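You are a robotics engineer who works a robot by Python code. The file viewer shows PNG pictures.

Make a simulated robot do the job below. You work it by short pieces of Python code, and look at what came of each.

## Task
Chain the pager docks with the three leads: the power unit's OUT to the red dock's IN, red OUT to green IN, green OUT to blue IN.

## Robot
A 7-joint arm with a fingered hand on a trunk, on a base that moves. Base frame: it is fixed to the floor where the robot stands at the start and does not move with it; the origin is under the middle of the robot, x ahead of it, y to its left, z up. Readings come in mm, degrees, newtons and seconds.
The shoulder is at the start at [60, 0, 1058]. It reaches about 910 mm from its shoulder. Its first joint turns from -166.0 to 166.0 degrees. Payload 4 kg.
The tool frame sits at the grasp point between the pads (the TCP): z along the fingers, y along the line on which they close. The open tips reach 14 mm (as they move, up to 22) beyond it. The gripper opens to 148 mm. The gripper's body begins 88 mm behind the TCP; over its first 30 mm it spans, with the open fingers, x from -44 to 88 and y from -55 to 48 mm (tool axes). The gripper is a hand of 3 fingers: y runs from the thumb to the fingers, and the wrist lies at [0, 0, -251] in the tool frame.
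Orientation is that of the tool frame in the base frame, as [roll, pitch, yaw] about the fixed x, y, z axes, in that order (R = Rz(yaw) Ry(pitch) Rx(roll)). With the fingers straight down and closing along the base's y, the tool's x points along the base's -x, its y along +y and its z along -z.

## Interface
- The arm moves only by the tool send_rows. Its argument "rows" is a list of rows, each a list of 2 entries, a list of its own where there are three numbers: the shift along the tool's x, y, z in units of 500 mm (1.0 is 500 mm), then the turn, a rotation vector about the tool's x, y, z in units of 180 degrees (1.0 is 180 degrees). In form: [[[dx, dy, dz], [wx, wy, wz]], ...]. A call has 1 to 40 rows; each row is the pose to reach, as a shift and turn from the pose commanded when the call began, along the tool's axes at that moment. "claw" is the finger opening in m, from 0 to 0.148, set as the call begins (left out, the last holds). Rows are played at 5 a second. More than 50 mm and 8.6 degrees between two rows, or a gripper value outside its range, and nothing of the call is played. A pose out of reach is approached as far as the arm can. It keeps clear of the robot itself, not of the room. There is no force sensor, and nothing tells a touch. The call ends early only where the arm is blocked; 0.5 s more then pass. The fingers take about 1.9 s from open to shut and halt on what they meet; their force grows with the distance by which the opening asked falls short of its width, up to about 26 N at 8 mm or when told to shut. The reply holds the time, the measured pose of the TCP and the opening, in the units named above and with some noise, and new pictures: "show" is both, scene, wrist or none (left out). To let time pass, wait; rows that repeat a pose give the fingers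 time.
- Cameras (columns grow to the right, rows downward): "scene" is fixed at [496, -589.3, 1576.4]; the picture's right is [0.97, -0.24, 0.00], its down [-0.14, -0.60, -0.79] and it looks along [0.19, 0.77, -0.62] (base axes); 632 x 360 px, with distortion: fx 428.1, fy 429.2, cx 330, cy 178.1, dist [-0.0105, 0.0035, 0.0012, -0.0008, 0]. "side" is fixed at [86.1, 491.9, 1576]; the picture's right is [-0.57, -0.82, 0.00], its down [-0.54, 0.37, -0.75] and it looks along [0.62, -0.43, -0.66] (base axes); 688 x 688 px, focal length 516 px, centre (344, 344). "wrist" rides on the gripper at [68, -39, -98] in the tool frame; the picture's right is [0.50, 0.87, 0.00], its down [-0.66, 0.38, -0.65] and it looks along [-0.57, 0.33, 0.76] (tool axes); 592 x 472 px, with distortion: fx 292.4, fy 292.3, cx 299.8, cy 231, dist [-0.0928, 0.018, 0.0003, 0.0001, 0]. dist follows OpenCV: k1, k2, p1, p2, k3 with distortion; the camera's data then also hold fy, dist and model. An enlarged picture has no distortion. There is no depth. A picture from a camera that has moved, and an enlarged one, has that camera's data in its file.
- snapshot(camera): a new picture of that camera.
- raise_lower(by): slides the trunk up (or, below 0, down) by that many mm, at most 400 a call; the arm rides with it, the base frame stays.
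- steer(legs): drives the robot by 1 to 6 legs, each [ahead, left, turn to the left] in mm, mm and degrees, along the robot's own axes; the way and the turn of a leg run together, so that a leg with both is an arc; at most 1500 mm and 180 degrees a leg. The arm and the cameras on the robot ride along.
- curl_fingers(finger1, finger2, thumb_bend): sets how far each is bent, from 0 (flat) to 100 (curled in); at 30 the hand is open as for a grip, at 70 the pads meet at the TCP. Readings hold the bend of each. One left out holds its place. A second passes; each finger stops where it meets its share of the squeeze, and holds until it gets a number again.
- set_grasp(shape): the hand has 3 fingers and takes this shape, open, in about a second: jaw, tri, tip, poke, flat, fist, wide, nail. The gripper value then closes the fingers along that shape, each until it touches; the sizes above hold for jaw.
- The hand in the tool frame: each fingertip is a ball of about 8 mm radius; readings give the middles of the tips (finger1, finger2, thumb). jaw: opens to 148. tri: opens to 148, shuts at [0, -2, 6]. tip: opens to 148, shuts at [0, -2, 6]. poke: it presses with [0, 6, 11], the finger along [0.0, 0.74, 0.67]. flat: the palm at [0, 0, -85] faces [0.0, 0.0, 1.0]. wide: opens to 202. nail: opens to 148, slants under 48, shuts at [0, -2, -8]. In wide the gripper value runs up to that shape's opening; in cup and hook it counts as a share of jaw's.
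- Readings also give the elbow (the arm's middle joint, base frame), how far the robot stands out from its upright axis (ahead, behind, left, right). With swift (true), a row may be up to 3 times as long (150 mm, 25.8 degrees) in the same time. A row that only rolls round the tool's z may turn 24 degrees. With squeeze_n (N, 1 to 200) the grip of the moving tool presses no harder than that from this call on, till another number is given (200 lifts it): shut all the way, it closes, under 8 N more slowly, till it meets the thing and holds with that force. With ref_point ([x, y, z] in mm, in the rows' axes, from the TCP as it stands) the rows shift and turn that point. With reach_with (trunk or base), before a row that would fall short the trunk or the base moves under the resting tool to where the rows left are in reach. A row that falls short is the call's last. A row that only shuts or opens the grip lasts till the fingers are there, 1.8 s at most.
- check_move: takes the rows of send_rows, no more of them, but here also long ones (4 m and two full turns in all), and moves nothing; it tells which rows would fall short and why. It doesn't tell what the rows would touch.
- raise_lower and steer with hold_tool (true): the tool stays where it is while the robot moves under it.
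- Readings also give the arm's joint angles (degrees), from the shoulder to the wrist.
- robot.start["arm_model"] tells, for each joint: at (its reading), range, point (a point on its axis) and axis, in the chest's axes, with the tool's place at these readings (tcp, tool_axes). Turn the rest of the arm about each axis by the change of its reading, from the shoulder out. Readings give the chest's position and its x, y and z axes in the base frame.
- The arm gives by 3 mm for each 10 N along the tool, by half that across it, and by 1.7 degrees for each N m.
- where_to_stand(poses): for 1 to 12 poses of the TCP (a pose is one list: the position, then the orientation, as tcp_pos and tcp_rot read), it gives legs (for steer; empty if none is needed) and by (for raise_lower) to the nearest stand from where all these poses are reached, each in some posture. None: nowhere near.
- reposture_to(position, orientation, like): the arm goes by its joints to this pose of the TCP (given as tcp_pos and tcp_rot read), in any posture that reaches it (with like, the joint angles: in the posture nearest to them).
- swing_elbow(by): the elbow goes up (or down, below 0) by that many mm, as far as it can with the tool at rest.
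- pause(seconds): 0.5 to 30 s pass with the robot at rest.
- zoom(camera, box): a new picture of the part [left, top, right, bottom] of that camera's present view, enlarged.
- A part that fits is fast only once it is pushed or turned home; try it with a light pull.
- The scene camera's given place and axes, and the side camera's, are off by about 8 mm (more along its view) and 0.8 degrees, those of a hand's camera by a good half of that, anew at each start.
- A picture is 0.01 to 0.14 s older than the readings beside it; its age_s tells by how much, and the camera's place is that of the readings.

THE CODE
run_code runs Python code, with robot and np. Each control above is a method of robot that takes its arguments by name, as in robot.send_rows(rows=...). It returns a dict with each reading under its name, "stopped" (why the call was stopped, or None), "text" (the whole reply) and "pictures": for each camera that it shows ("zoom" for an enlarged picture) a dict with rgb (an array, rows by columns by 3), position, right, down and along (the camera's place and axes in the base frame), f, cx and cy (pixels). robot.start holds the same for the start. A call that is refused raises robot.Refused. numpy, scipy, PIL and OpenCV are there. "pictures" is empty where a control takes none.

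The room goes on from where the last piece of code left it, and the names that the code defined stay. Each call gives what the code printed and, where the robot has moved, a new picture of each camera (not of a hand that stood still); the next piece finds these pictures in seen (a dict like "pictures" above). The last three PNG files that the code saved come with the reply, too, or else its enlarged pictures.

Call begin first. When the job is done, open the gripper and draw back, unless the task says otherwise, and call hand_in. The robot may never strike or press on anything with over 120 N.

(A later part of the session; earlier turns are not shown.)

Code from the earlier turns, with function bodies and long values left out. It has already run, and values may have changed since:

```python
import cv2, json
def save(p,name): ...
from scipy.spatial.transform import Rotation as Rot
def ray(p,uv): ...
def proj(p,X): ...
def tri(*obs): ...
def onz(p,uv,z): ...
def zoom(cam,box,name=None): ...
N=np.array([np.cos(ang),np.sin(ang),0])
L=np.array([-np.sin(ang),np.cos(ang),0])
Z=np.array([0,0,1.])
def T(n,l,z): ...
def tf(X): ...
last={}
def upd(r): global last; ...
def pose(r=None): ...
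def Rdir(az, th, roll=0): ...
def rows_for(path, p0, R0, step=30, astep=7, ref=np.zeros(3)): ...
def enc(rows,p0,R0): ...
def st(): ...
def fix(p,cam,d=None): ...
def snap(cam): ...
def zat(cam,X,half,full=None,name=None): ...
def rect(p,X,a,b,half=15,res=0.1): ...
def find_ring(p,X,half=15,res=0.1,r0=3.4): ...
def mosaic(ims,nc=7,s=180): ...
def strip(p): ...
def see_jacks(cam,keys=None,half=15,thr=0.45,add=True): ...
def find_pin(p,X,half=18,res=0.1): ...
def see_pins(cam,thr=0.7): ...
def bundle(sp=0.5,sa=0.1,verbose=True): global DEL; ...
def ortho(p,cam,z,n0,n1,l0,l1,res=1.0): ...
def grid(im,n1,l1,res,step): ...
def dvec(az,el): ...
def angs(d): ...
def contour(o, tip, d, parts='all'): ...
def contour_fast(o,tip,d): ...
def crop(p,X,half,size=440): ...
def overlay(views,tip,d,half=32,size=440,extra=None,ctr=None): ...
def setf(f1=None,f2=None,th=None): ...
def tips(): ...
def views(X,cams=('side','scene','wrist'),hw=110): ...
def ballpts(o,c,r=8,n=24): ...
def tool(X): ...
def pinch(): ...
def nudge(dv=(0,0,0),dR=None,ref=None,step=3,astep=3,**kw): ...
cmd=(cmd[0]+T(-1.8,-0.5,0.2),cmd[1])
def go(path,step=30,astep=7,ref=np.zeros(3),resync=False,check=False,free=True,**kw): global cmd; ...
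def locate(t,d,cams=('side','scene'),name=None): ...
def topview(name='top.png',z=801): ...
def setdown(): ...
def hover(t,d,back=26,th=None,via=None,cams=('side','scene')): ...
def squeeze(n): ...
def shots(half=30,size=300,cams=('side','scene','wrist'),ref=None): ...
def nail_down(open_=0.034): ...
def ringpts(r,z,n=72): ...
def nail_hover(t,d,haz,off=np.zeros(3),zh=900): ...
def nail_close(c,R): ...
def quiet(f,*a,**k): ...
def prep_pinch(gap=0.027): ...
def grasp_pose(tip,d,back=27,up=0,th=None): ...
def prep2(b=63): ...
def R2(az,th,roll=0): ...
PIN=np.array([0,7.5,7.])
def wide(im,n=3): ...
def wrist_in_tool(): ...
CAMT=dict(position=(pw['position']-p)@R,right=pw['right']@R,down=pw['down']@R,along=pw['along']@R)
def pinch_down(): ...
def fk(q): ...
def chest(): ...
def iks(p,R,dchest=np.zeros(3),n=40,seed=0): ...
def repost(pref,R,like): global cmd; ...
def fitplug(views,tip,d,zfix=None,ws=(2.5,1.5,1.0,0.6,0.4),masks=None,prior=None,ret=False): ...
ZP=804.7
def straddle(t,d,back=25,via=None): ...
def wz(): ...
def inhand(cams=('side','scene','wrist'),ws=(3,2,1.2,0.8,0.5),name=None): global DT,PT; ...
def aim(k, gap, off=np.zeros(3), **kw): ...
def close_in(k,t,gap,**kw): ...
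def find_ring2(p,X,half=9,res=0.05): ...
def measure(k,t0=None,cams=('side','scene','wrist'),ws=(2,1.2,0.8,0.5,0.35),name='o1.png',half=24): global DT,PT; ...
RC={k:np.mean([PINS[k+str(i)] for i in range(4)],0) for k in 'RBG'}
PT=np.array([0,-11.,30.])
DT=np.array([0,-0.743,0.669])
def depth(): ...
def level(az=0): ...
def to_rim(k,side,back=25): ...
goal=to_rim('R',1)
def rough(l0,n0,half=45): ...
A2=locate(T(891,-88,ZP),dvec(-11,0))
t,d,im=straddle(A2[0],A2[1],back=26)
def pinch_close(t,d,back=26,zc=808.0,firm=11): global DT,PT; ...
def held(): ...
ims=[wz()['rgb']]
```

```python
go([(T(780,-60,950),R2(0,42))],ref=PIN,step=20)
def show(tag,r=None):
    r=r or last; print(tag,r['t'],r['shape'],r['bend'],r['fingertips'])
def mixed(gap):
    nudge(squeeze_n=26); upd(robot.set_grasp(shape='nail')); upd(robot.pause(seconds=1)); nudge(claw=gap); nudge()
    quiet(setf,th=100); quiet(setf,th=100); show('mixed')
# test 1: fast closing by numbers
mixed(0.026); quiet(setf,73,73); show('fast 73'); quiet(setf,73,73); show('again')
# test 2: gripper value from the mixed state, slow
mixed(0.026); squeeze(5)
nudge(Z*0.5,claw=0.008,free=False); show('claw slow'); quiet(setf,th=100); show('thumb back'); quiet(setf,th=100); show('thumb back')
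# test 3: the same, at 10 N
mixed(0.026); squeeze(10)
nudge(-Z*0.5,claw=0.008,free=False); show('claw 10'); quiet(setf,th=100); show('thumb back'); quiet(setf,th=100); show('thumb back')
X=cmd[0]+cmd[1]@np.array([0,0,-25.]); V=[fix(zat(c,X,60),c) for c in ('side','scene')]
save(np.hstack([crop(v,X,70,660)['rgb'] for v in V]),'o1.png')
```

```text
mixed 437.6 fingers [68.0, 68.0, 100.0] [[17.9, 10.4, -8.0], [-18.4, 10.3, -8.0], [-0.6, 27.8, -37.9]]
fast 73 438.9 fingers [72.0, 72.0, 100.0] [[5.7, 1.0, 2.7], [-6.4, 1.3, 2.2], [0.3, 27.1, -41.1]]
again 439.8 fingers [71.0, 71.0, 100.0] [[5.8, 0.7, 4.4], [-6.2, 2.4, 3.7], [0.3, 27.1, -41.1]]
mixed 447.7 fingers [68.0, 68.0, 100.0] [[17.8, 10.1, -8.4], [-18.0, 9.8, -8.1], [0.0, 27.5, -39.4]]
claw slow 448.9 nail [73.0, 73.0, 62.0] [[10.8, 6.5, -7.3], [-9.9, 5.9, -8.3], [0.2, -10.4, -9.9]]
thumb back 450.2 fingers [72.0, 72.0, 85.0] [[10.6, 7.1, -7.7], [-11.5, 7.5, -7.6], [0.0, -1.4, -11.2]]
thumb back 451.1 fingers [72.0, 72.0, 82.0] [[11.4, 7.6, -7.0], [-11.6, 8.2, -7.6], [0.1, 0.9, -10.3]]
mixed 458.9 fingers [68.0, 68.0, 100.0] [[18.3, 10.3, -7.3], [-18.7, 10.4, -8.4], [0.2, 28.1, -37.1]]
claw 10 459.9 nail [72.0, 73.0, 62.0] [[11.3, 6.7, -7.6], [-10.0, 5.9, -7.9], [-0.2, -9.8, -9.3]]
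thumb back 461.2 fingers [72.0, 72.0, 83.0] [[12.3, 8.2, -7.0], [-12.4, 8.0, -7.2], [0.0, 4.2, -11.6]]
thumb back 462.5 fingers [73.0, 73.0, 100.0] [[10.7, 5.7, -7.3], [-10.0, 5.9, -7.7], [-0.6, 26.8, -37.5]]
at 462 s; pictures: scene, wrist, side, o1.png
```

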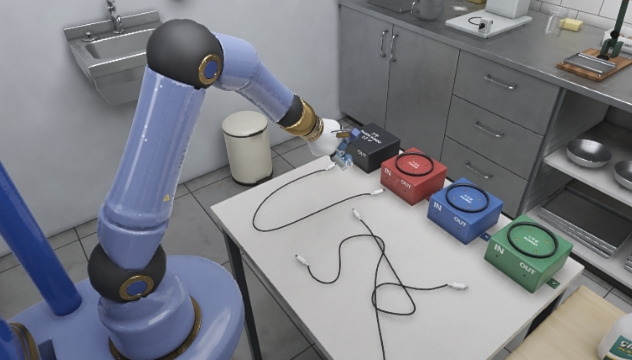

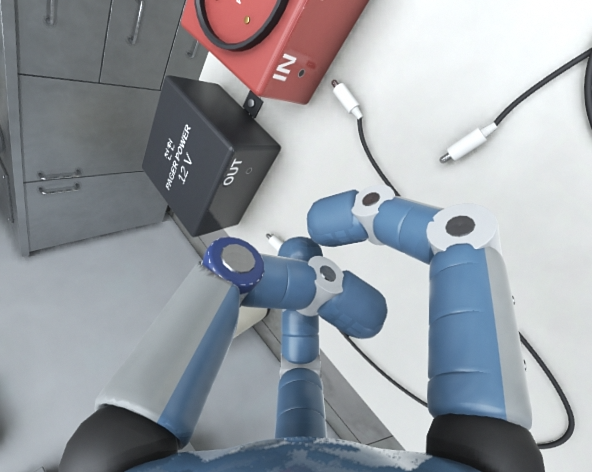

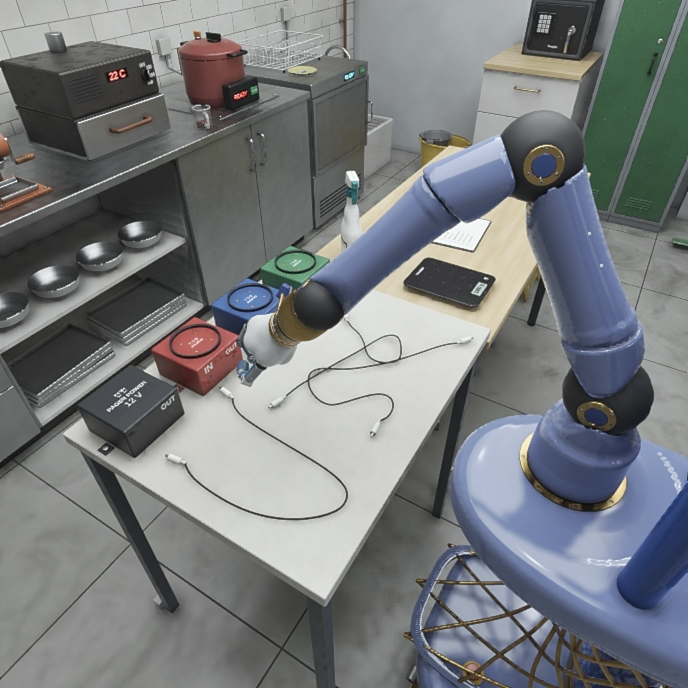

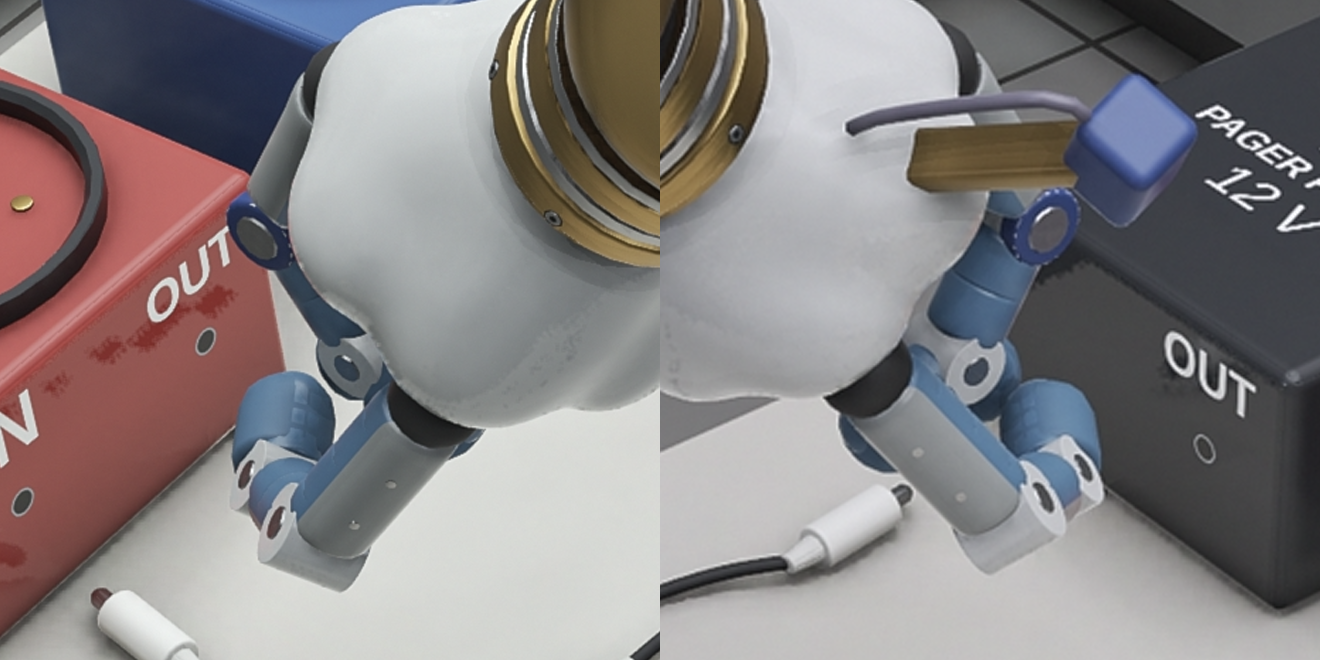

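```python
prep2()
def rail(P,az,cams=('side','scene'),half=25,show_=None):
    f=dvec(az,0); s=dvec(az+90,0); P=P*[1,1,0]+Z*800.4; out=[]; ims=[]
    for cam in cams:
        z=zat(cam,P,{'wrist':110,'scene':53,'side':58}[cam])
        if z is None: continue
        im,g=rect(fix(z,cam),P,-s,-f,half,0.1); ims.append(im)
        dark=np.clip(110-im.astype(float).max(2),0,40); ok=(dark.sum(1)>300)&(np.abs(g)<18)
        if ok.sum()<50: print(cam,'no cable'); continue
        x=(dark*g).sum(1)[ok]/dark.sum(1)[ok]; c=np.polyfit(g[ok],x,2)
        print(cam,'offset %.2f az %.1f curvature radius %.0f'%(-c[2],az+np.degrees(np.arctan(c[1])),0.5/c[0]))
        out.append((-c[2],az+np.degrees(np.arctan(c[1]))))
    if show_: save(np.hstack(ims),show_)
    o=np.mean(out,0); return P+s*o[0],o[1]
RP_,RAZ=rail(T(745,103,0),0,show_='o1.png'); print(tf(RP_),RAZ)
A2=locate(T(895,-91,ZP),dvec(-13,0)); save(A2[2],'o2.png')
topview()
```

```text
bend [63.0, 63.0, 100.0] tips [[17.7, 10.5, 6.0], [-18.8, 10.7, 5.8], [0.0, 28.2, -37.3]]
side offset 3.36 az -3.2 curvature radius 484
scene offset 2.89 az -3.0 curvature radius 626
[745.   106.12 800.4 ] -3.093506442014154
plug [894.41 -89.24 804.7 ] [-11.7   0. ]
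at 471 s; pictures: scene, wrist, side, o1.png, o2.png, top.png
```

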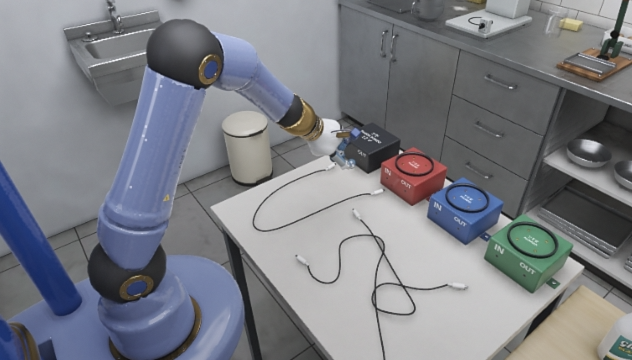

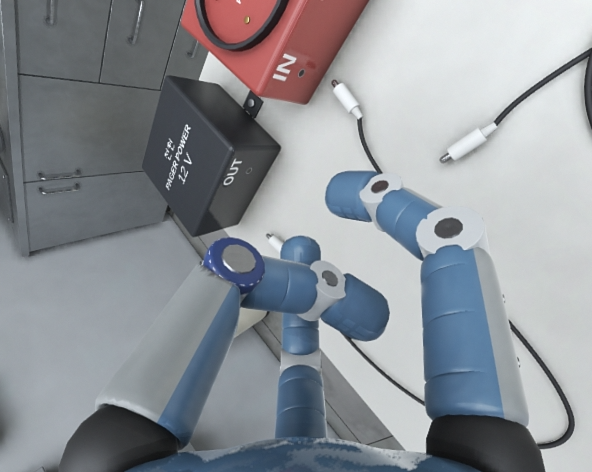

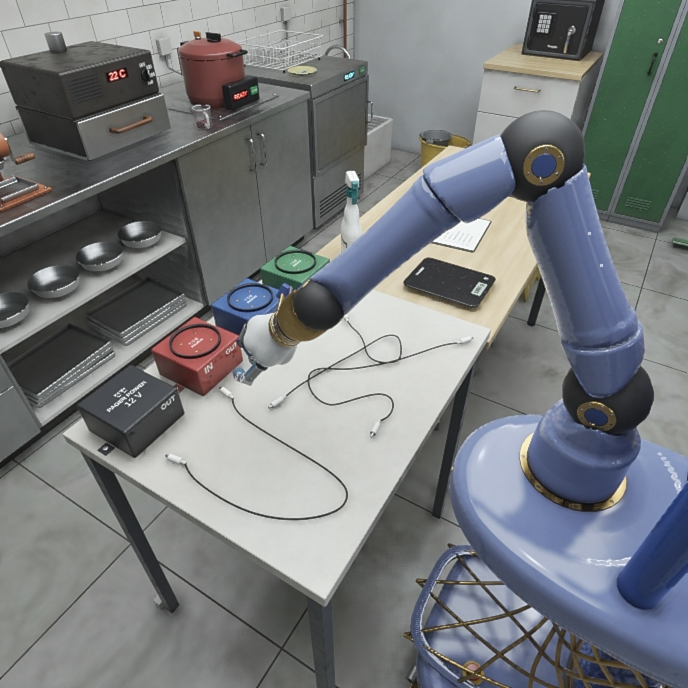

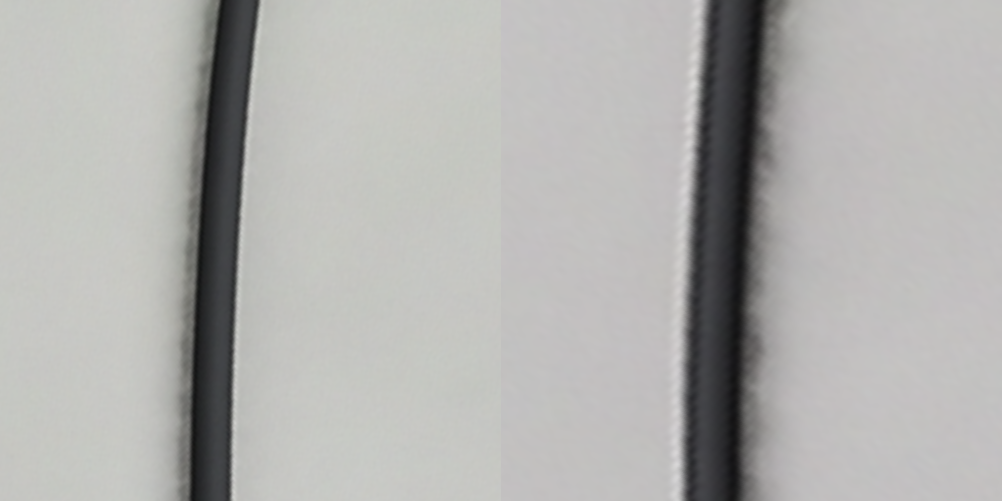

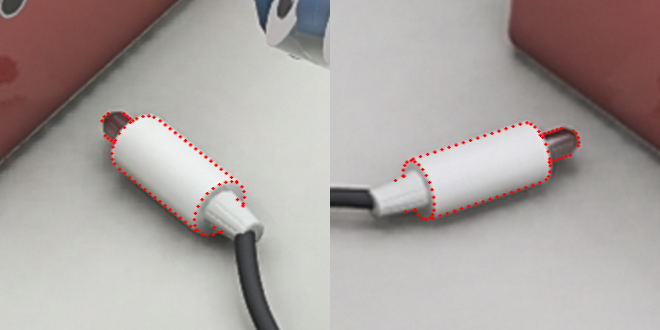

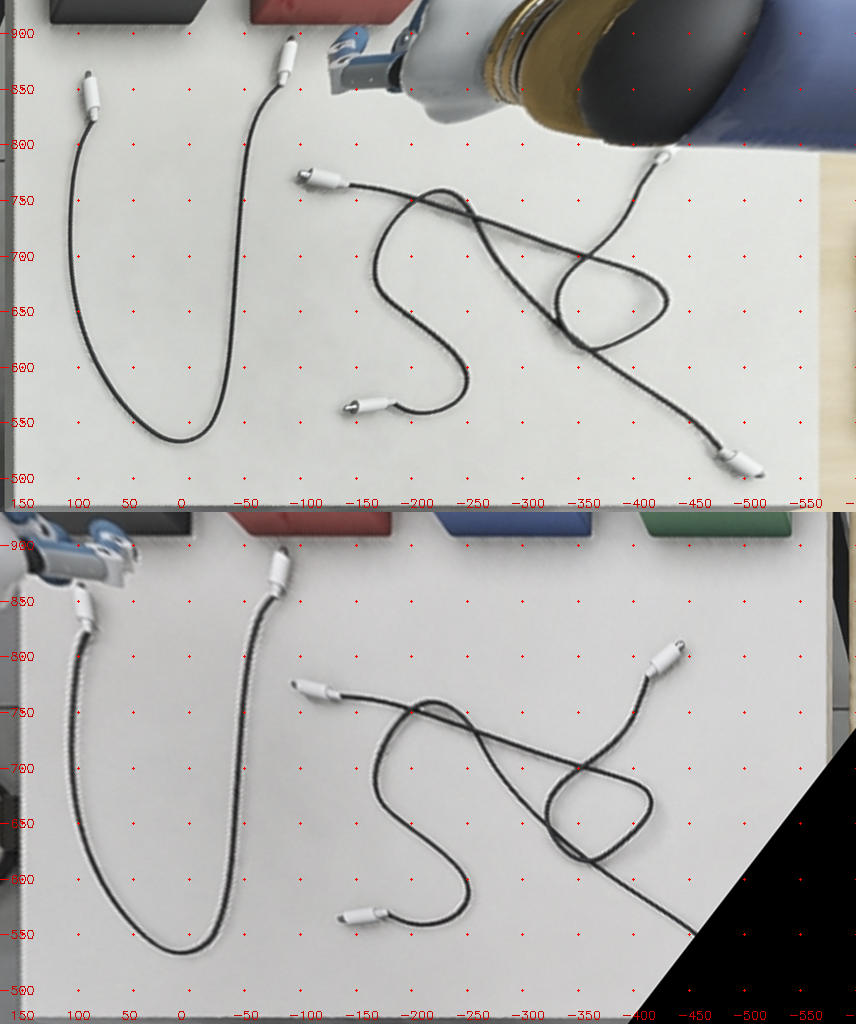

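```python
def pinch_close(t,d,back=26,zc=808.0,firm=8,lift=8):
    global PT,DT
    p,R=grasp_pose(t,d,back=back,up=0); p[2]=zc
    go([(p+Z*6,R)],ref=PIN,step=4,free=False); go([(p,R)],ref=PIN,step=2,free=False); st()
    setf(66,66); setf(70,70); print(tf(pinch()))
    nudge(Z*lift,step=3,free=False); squeeze(firm); setf(70,70)
    PT=np.array([0,-10.,31.]); DT=np.array([0,-0.735,0.678])
    inhand(name='o3.png'); depth()
t,d,im=straddle(A2[0],A2[1],back=26)
pinch_close(t,d)
RP_,RAZ=rail(T(770,104,0),-5)
R=level(RAZ); f=dvec(RAZ,0); tip=RP_*[1,1,0]+f*26+Z*811
path=[(T(880,-70,811),R),(T(785,60,811),R),(tip-f*25,R),(tip,R)]
print(go(path,ref=PT,check=True))
go(path,ref=PT,step=8,astep=2); upd(robot.pause(seconds=0.5)); st()
t,d=inhand(name='o1.png'); depth()
```

```text
tcp(n,l,z) [868.99 -84.67 830.3 ] err [-0.62 -0.39  0.28] [-0.12  0.1   0.2 ] q [-1.7, 49.9, 20.8, 96.2, 77.1, -30.1, 113.7] trunk [-493.0, 97.0]
plug [894.77 -90.1  804.7 ] [-12.3   0. ]
commanded frame [895.2  -89.83 804.7 ]
tcp(n,l,z) [870.82 -84.5  819.4 ] err [ 0.15 -0.03  1.18] [-0.22 -0.05 -0.06] q [-2.3, 51.5, 20.5, 95.3, 76.2, -31.0, 115.5] trunk [-493.0, 97.0]
bend [67.0, 66.0, 100.0] tips [[12.6, 8.0, 5.2], [-14.3, 8.1, 4.8], [-0.4, 29.0, -38.1]]
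bend [67.0, 66.0, 100.0] tips [[11.4, 6.1, 7.3], [-13.3, 5.9, 5.9], [0.0, 27.5, -37.4]]
[869.34 -83.46 806.08]
bend [70.0, 64.0, 100.0] tips [[6.8, 2.6, 5.6], [-14.0, 8.1, 8.5], [-0.3, 27.5, -40.6]]
tip [899.89 -87.45 809.58] [-9.8 -2.9] in tool [ -2.94 -10.97  32.15] [-0.05 -0.71  0.7 ]
pinch 29.2 mm behind the tip, 6.3 mm above the axis; tips apart 20.8
side offset 0.16 az -7.8 curvature radius 229
scene offset -0.14 az -6.3 curvature radius 314
every row is in reach
fingertips at the last pose, as now bent (base frame): [[660.0, 399.0, 819.0], [654.0, 419.0, 814.0], [609.0, 393.0, 835.0]]
tcp(n,l,z) [766.54 103.68 825.2 ] err [ 0.93  0.52 -0.64] [0.15 0.02 0.07] q [-21.1, 52.2, 28.5, 99.0, 78.8, -50.3, 127.8] trunk [-493.0, 97.0]
tip [795.68 101.67 808.2 ] [-7.7  3.2] in tool [-2.76 -8.69 32.54] [-0.03 -0.75  0.66]
pinch 27.4 mm behind the tip, 9.8 mm above the axis; tips apart 20.8
at 490 s; pictures: scene, wrist, side, o3.png, o1.png
```

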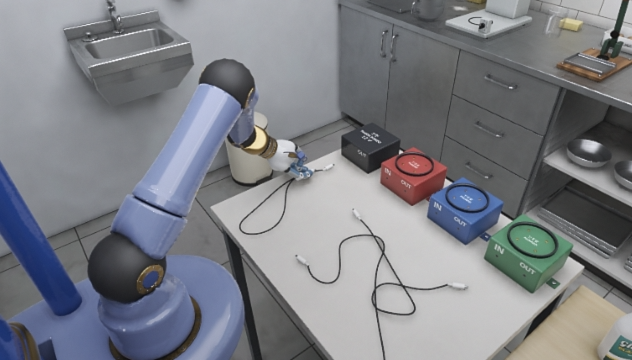

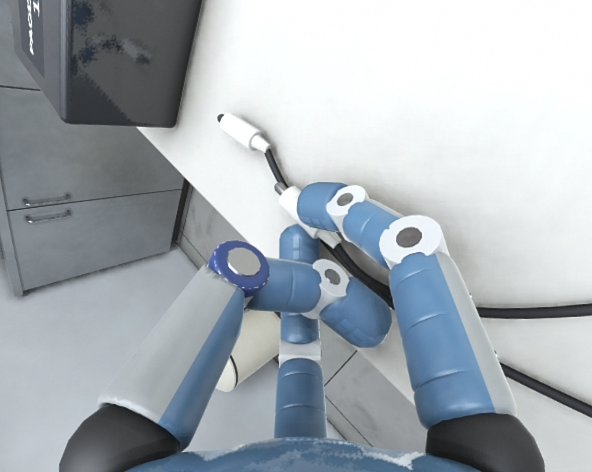

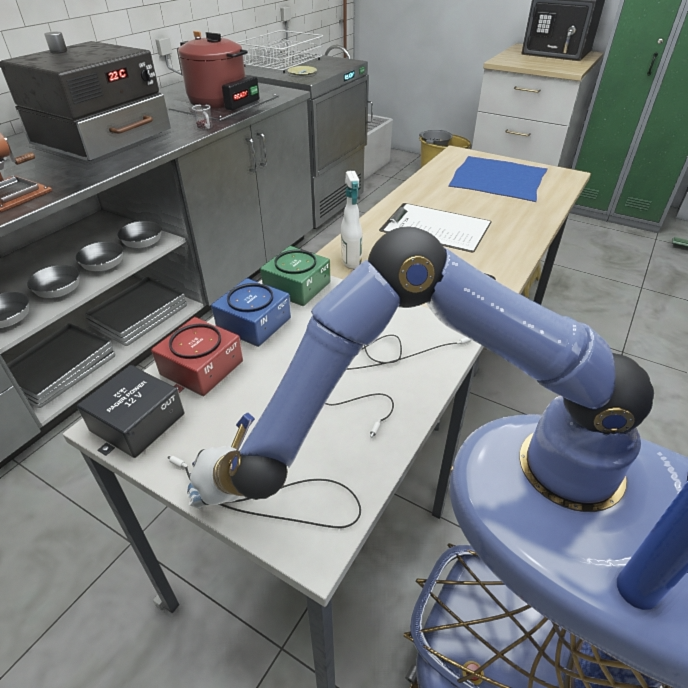

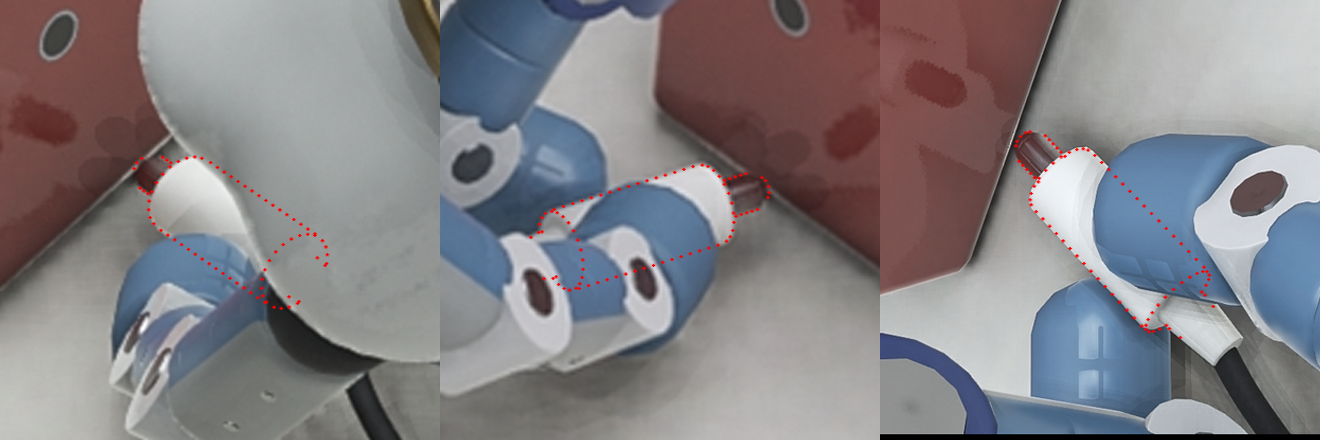

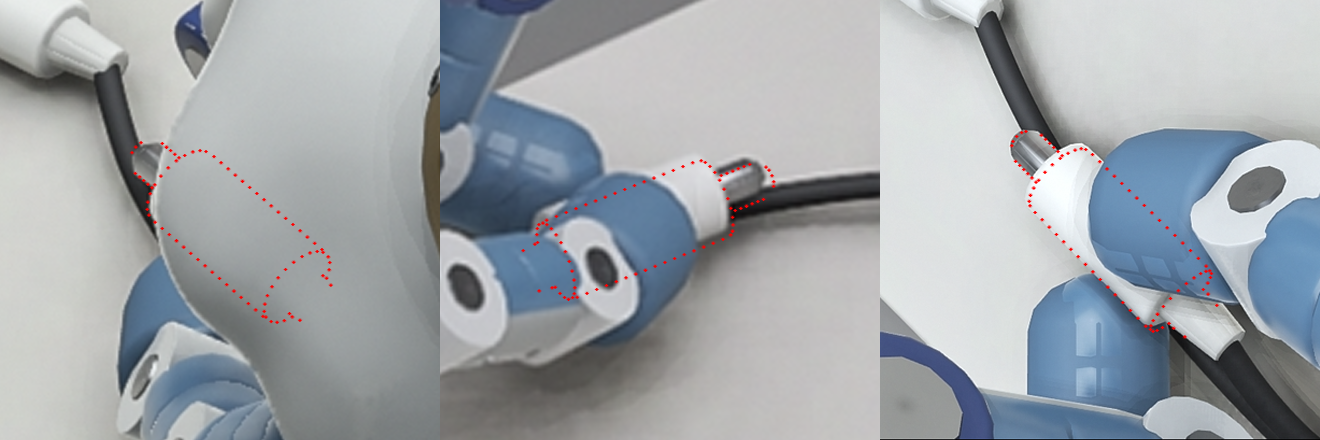

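```python
PT=np.array([-2.94,-10.97,32.15]); DT=np.array([-0.05,-0.71,0.70]); DT/=np.linalg.norm(DT)
nudge(T(-10,-48,0),step=8); nudge(-Z*3,step=2,free=False)
setf(63,63); nudge(Z*10,step=4,free=False)
t0=cmd[0]+cmd[1]@PT
t,d,im=locate(t0,cmd[1]@DT,cams=['wrist']); t=t+(cmd[0]-pose()[0])*[1,1,0]*0.7
def pinch_close(t,d,back=26,zc=808.0,firm=7,lift=8,b=68):
    global PT,DT
    p,R=grasp_pose(t,d,back=back,up=0); p[2]=zc
    go([(p+Z*6,R)],ref=PIN,step=4,free=False); go([(p,R)],ref=PIN,step=2,free=False); st()
    setf(66,66); setf(b,b); print(tf(pinch()))
    nudge(Z*lift,step=3,free=False); squeeze(firm); setf(b,b)
    PT=np.array([0,-10.,31.]); DT=np.array([0,-0.735,0.678])
    wfit(name='o3.png'); depth()
def wtool(z):
    q=dict(z); q.update(CAMT); return q
def wfit(name=None,ws=(3,2,1.2,0.8,0.5,0.35),wx=1.0):
    # plug pose in the tool frame from the wrist camera alone, midway between the two tips
    global PT,DT
    p,R=pose(); z=wz(); q=dict(z); q['position']=p+R@CAMT['position']
    for k in ('right','down','along'): q[k]=R@CAMT[k]
    c=np.mean(last['fingertips'][:2],0); u=np.subtract(*last['fingertips'][:2]); u/=np.linalg.norm(u)
    def prior(t,d):
        tt=(t-p)@R; dd=d@R; x=tt-dd*((tt-c)@dd)
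        return np.array([((x-c)@u)*0.25*wx]*3)
    t,d=fitplug([q],p+R@PT,R@DT,ws=ws,prior=prior)
    PT=(t-p)@R; DT=d@R; print('wrist fit: in tool',PT,DT,'az,el',np.round(angs(d),1))
    im=overlay([q],t,d)
    if name: save(im,name)
    return im
squeeze(5); pinch_close(t,d)
save(im,'o1.png')
```

```text
bend [66.0, 62.0, 100.0] tips [[13.9, 8.0, 5.3], [-17.6, 10.1, 7.7], [-0.3, 27.5, -40.6]]
plug [785.37  54.   804.7 ] [-3.2  0. ]
tcp(n,l,z) [759.83  55.66 819.9 ] err [-1.55  0.11  1.68] [-0.1   0.01  0.04] q [-14.1, 47.6, 27.2, 108.5, 70.4, -41.2, 128.9] trunk [-493.0, 97.0]
bend [66.0, 66.0, 100.0] tips [[14.6, 6.5, 6.1], [-13.1, 7.4, 6.1], [0.0, 27.6, -38.9]]
bend [66.0, 66.0, 100.0] tips [[11.8, 7.3, 6.9], [-11.8, 7.2, 7.3], [0.0, 27.6, -38.9]]
[758.6   55.43 808.88]
bend [66.0, 67.0, 100.0] tips [[12.4, 6.0, 7.5], [-10.8, 5.9, 7.3], [-0.3, 28.9, -40.3]]
wrist fit: in tool [ -0.71 -12.16  29.15] [-0.06 -0.72  0.7 ] az,el [ 0.  -2.2]
pinch 28.2 mm behind the tip, 3.0 mm above the axis; tips apart 23.2
at 502 s; pictures: scene, wrist, side, o3.png, o1.png
```

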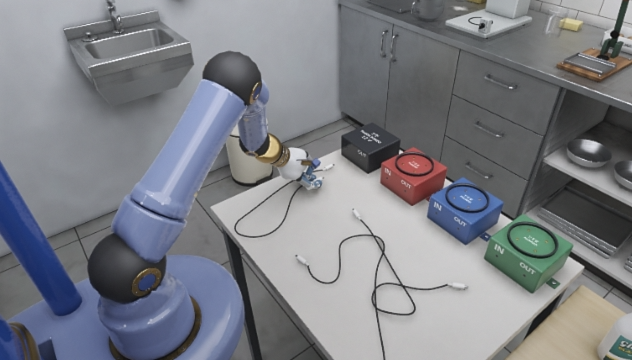

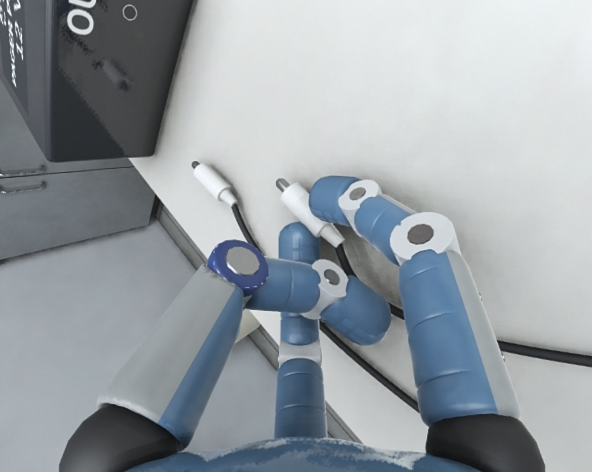

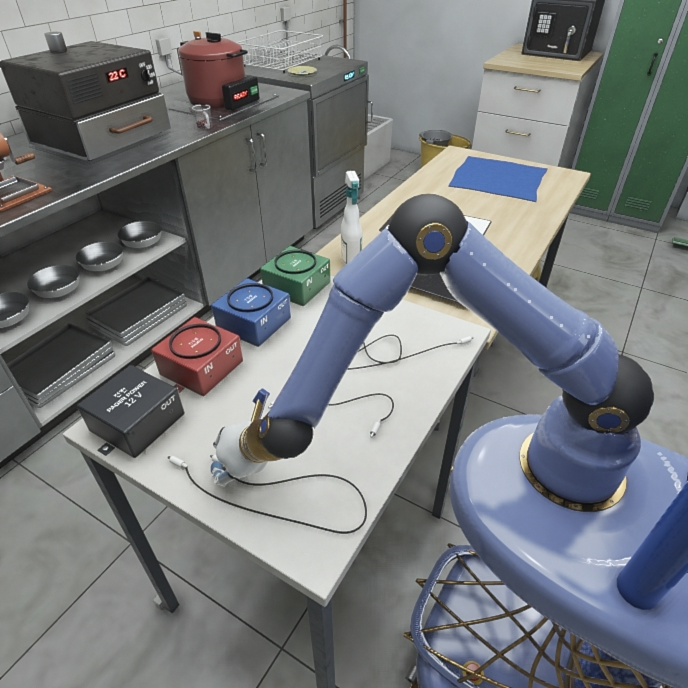

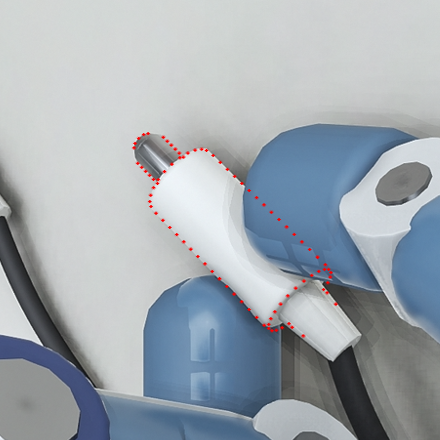

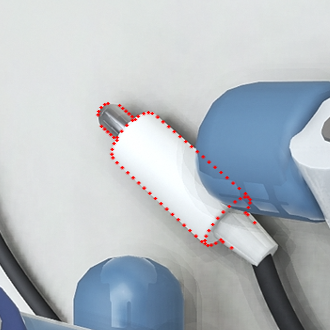

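```python
RP_,RAZ=rail(T(770,104,0),-7)
def over_rail(RP_,RAZ,via=[]):
    R=level(RAZ); f=dvec(RAZ,0); back=24; tip=RP_*[1,1,0]+f*back+Z*812
    go(via+[(tip-f*10,R),(tip,R)],ref=PT,step=8,astep=2); upd(robot.pause(seconds=0.5)); st()
over_rail(RP_,RAZ)
ims=[wz()['rgb']]; sc=[shots(36,400,cams=['scene'])]
z0=(cmd[0]+cmd[1]@PIN)[2]; print(z0)
for zc in [812.5,810.5,808.5,806.5]:
    quiet(nudge,Z*(zc-(cmd[0]+cmd[1]@PIN)[2]),step=2,free=False); upd(robot.pause(seconds=0.5)); print(zc,tf(pinch()),last['fingertips'][:2])
    if zc in (810.5,806.5): ims.append(wz()['rgb']); sc.append(shots(36,400,cams=['scene']))
save(np.hstack([i[:,60:520] for i in ims]),'o1.png'); save(np.hstack(sc),'o2.png')
```

```text
side offset 5.46 az -7.1 curvature radius 75
scene offset 7.74 az 27.3 curvature radius 76
tcp(n,l,z) [765.86 110.01 824.3 ] err [ 0.17 -0.37 -0.17] [-0.11  0.19 -0.08] q [-16.5, 49.2, 27.9, 105.1, 64.9, -38.2, 126.0] trunk [-493.0, 97.0]
814.219732540494
812.5 [764.65 109.73 812.46] [[12.4, 6.0, 7.5], [-10.8, 5.9, 7.3]]
810.5 [764.22 109.93 810.85] [[11.8, 5.3, 6.5], [-10.2, 4.4, 6.8]]
808.5 [764.26 110.34 809.16] [[12.6, 6.6, 6.3], [-10.2, 4.4, 6.8]]
806.5 [763.18 111.36 808.46] [[11.8, 5.8, 7.3], [-10.2, 4.4, 6.8]]
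at 509 s; pictures: scene, wrist, side, o1.png, o2.png
```

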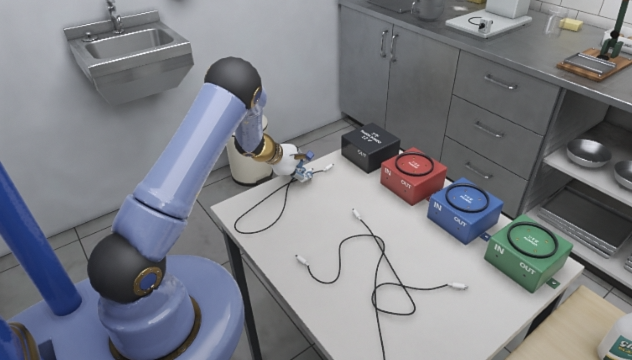

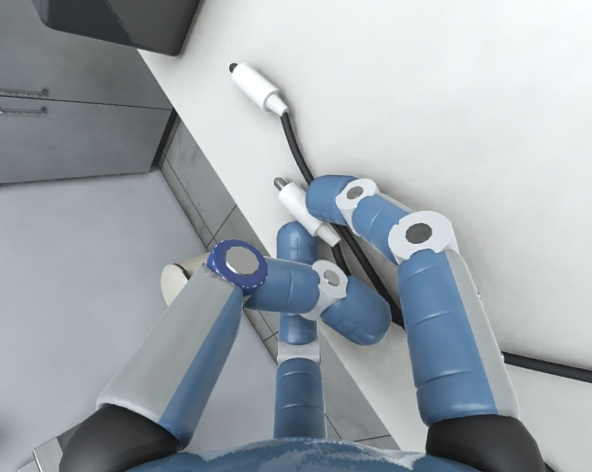

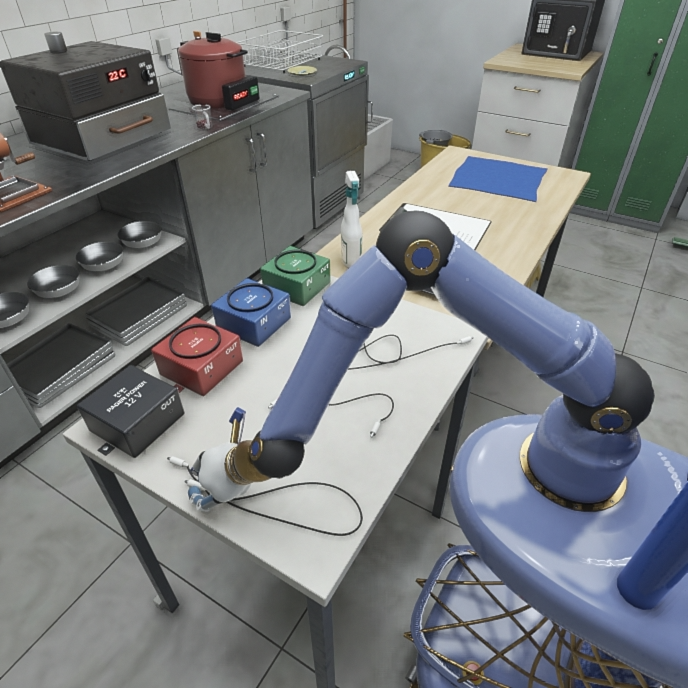

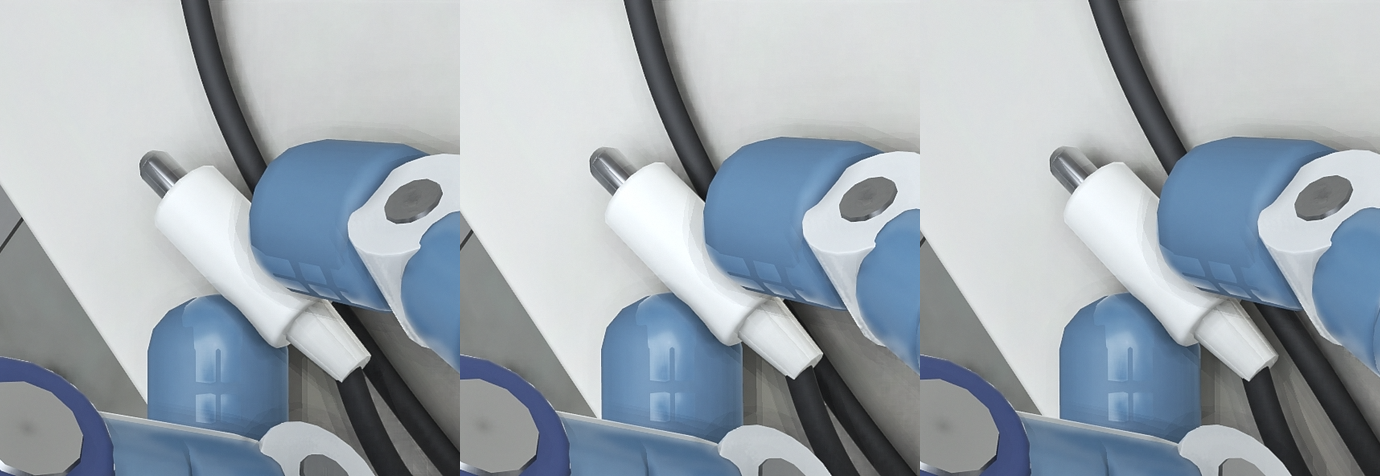

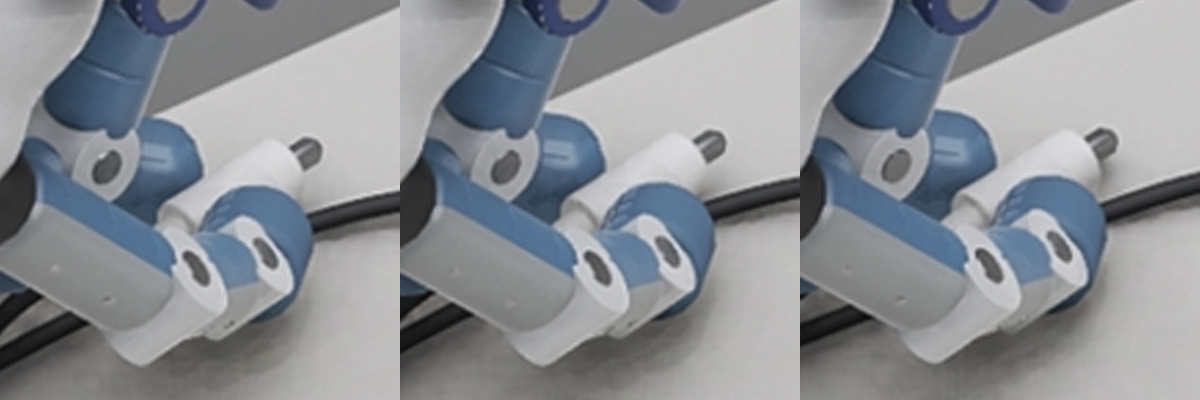

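```python
def wcmd(z):
    # wrist picture placed by the commanded pose (free of reading noise)
    p,R=cmd; q=dict(z); q['position']=p+R@CAMT['position']
    for k in ('right','down','along'): q[k]=R@CAMT[k]
    return q
def rail(P,az,cams=('side','scene'),half=25,show_=None):
    f=dvec(az,0); s=dvec(az+90,0); P=P*[1,1,0]+Z*800.4; out=[]; ims=[]
    for cam in cams:
        z=zat(cam,P,{'wrist':110,'scene':53,'side':58}[cam])
        if z is None: continue
        im,g=rect(wcmd(z) if cam=='wrist' else fix(z,cam),P,-s,-f,half,0.1); im=im.copy()
        dark=(im.max(2)<105)&((im[...,2].astype(int)-im[...,0])<16)&(np.abs(g)<14)[None,:]
        w=dark.sum(1)*0.1; x=(dark*g).sum(1)/np.maximum(dark.sum(1),1); sd=np.sqrt((dark*(g[None,:]-x[:,None])**2).sum(1)/np.maximum(dark.sum(1),1))
        ok=(w>2.8)&(w<7)&(sd<2.1)&(np.abs(g)<22)
        if ok.sum()>150:
            c=np.polyfit(g[ok],x[ok],2 if np.ptp(g[ok])>30 else 1)[::-1]
            print(cam,'offset %.2f az %.1f rows %d'%(-c[0],az+np.degrees(np.arctan(c[1])),ok.sum())); out.append((-c[0],az+np.degrees(np.arctan(c[1]))))
            for y in np.where(ok)[0][::10]: cv2.circle(im,(int((x[y]+half)*10),int(y)),1,(255,0,0),-1)
        else: print(cam,'no cable')
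        ims.append(im)
    if show_: save(np.hstack(ims),show_)
    if not out: return None,None
    o=np.mean(out,0); return P+s*o[0],o[1]
nudge(Z*11,step=3,free=False); nudge(T(-40,-2,0),step=8); upd(robot.pause(seconds=0.5)); st()
im=wfit(); depth()
RP_,RAZ=rail(T(775,102,0),-7,cams=('side','scene','wrist'),show_='o1.png'); print(tf(RP_),RAZ); save(im,'o2.png')
```

```text
tcp(n,l,z) [724.75 108.17 827.9 ] err [-0.61 -0.2   0.07] [-0.07  0.1  -0.08] q [-17.1, 46.2, 29.8, 112.9, 62.4, -41.9, 132.4] trunk [-493.0, 97.0]
wrist fit: in tool [ -0.76 -11.7   30.53] [-0.05 -0.7   0.71] az,el [ 9.3 -1.4]
pinch 28.7 mm behind the tip, 3.6 mm above the axis; tips apart 23.1
side offset 1.21 az -10.4 rows 363
scene offset 1.54 az -4.6 rows 167
wrist offset 2.76 az -7.9 rows 439
[775.22 103.83 800.4 ] -7.6116855346608885
at 513 s; pictures: scene, wrist, side, o1.png, o2.png
```

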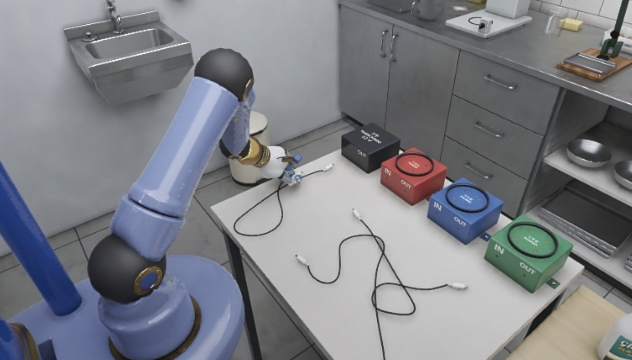

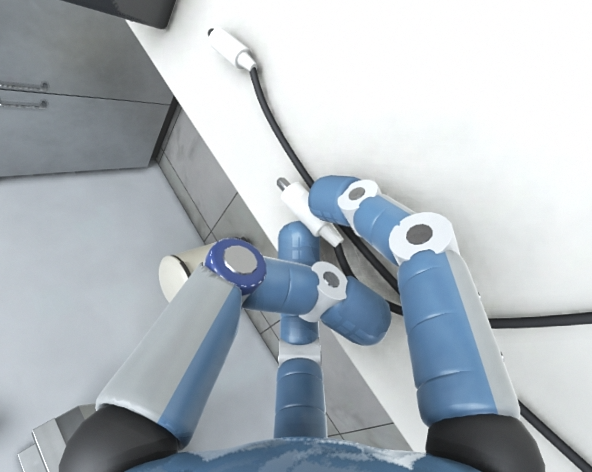

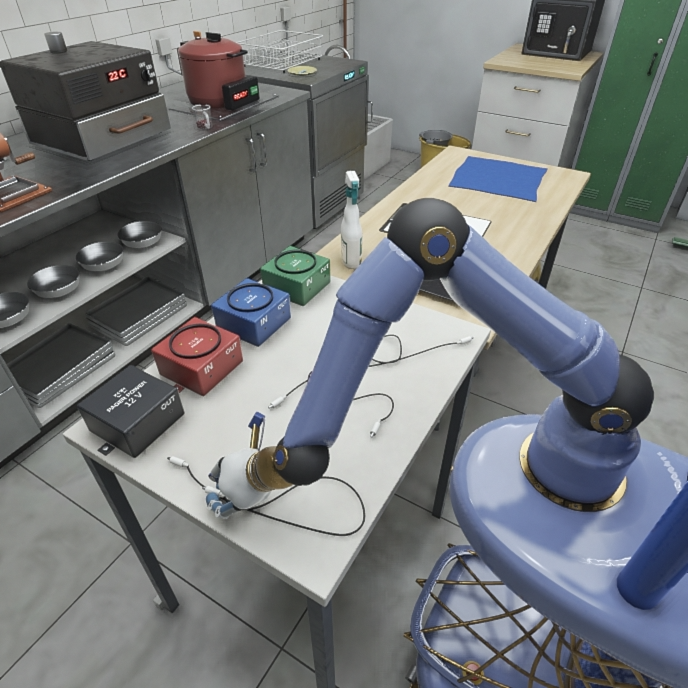

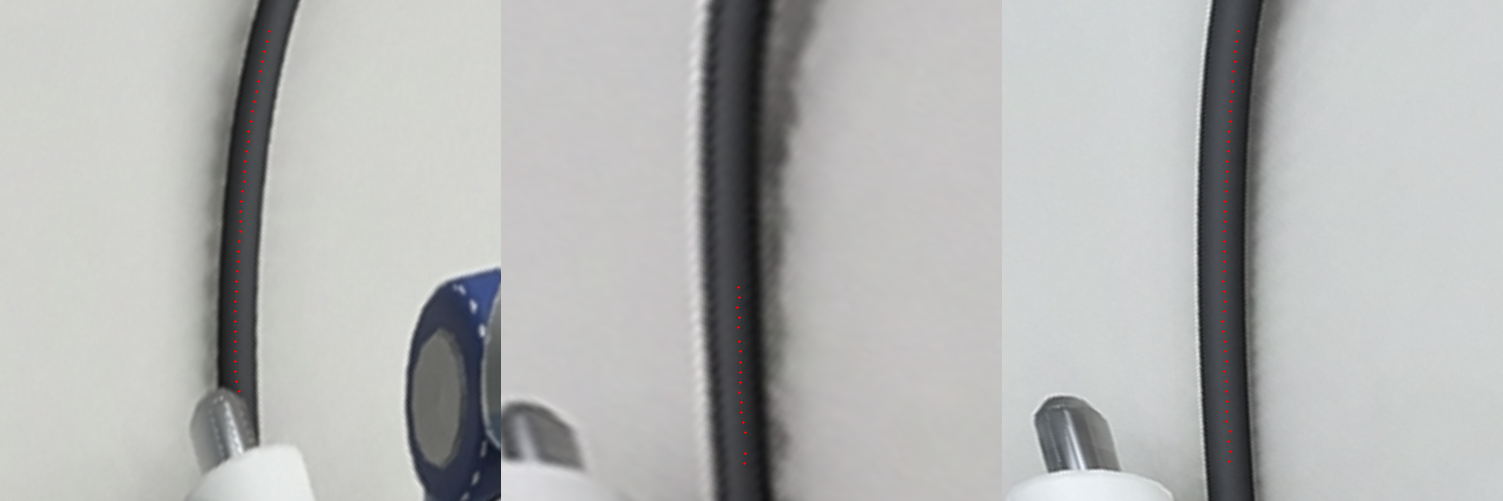

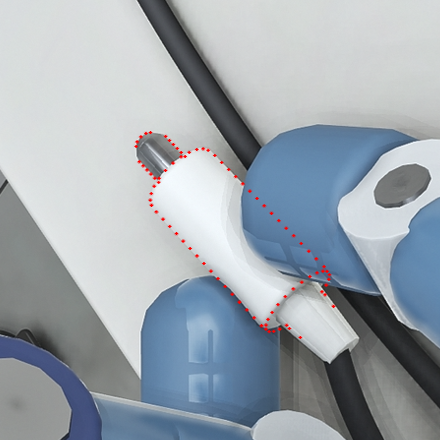

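```python
def ffit(cams=('side','scene'),name=None,ws=(2.5,1.5,1,0.6,0.4),t0=None):
    p,R=cmd; t=p+R@PT if t0 is None else t0; d0=R@DT
    V=views(t-d0*12,cams=cams,hw=90)
    t,d=fitplug(V,t,d0,ws=ws,prior=lambda t,d:np.tile((d-d0)*15,3))
    print('fixed fit',tf(t),np.round(angs(d),1),'minus expected',tf(t-p-R@PT))
    im=overlay(V,t,d,half=26)
    if name: save(im,name)
    return t,d,im
RP_=T(772,103.8,800.4); RAZ=-7
t,d,im=ffit()
dlt=t-cmd[0]-cmd[1]@PT
over_rail(RP_-dlt*[1,1,0],RAZ)
t,d,im2=ffit(); save(np.vstack([im,im2]),'o2.png')
print('pinch point of the axis',tf(t-d*24))
```

```text
fixed fit [753.02 112.38 812.51] [ 8.9 -0.8] minus expected [-1.69 -0.3  -1.55]
tcp(n,l,z) [768.27 105.1  825.3 ] err [ 0.28 -0.12  0.14] [-0.07  0.13  0.07] q [-21.7, 52.8, 28.3, 98.1, 78.6, -50.8, 127.5] trunk [-493.0, 97.0]
fixed fit [798.07 103.63 808.11] [-7.3 -0.3] minus expected [ 0.43  2.61 -3.91]
pinch point of the axis [774.26 106.68 808.23]
at 516 s; pictures: scene, wrist, side, o2.png
```

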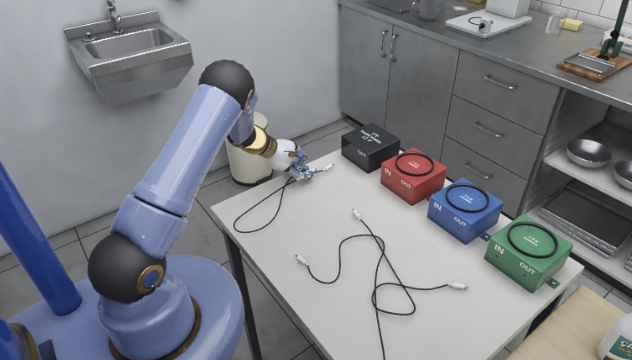

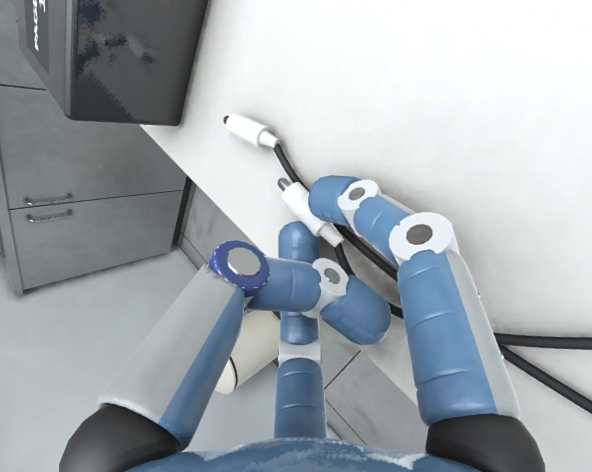

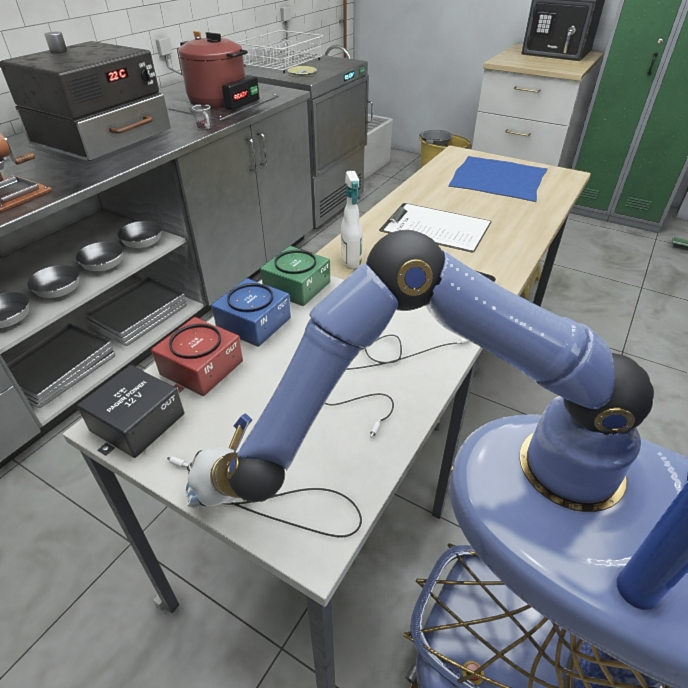

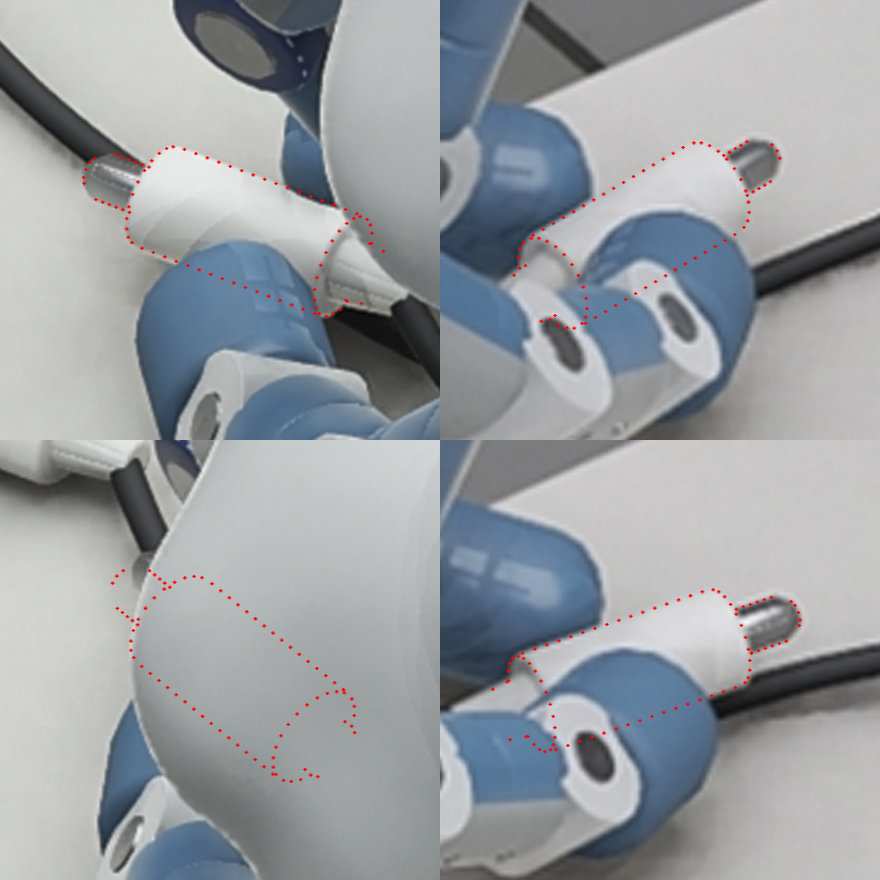

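```python
def railview(half=45,res=0.15):
    z=wcmd(robot.zoom(camera='wrist',box=[200,100,420,320])['pictures']['zoom']); t=cmd[0]+cmd[1]@PT; d=cmd[1]@DT
    az=angs(d)[0]; f=dvec(az,0); s=dvec(az+90,0); P=(t-d*24)*[1,1,0]+Z*800.4
    im,g=rect(z,P,-s,-f,half,res); im=im.copy(); c=len(g)//2
    cv2.line(im,(c,0),(c,len(g)),(255,0,0),1)
    for k in (-10,-5,5,10): cv2.line(im,(c+int(k/res),0),(c+int(k/res),40),(0,200,0),1)
    cv2.line(im,(c-20,c),(c+20,c),(255,0,0),1)
    return im
save(railview(),'o1.png')
```

```text
at 516 s; pictures: o1.png
```

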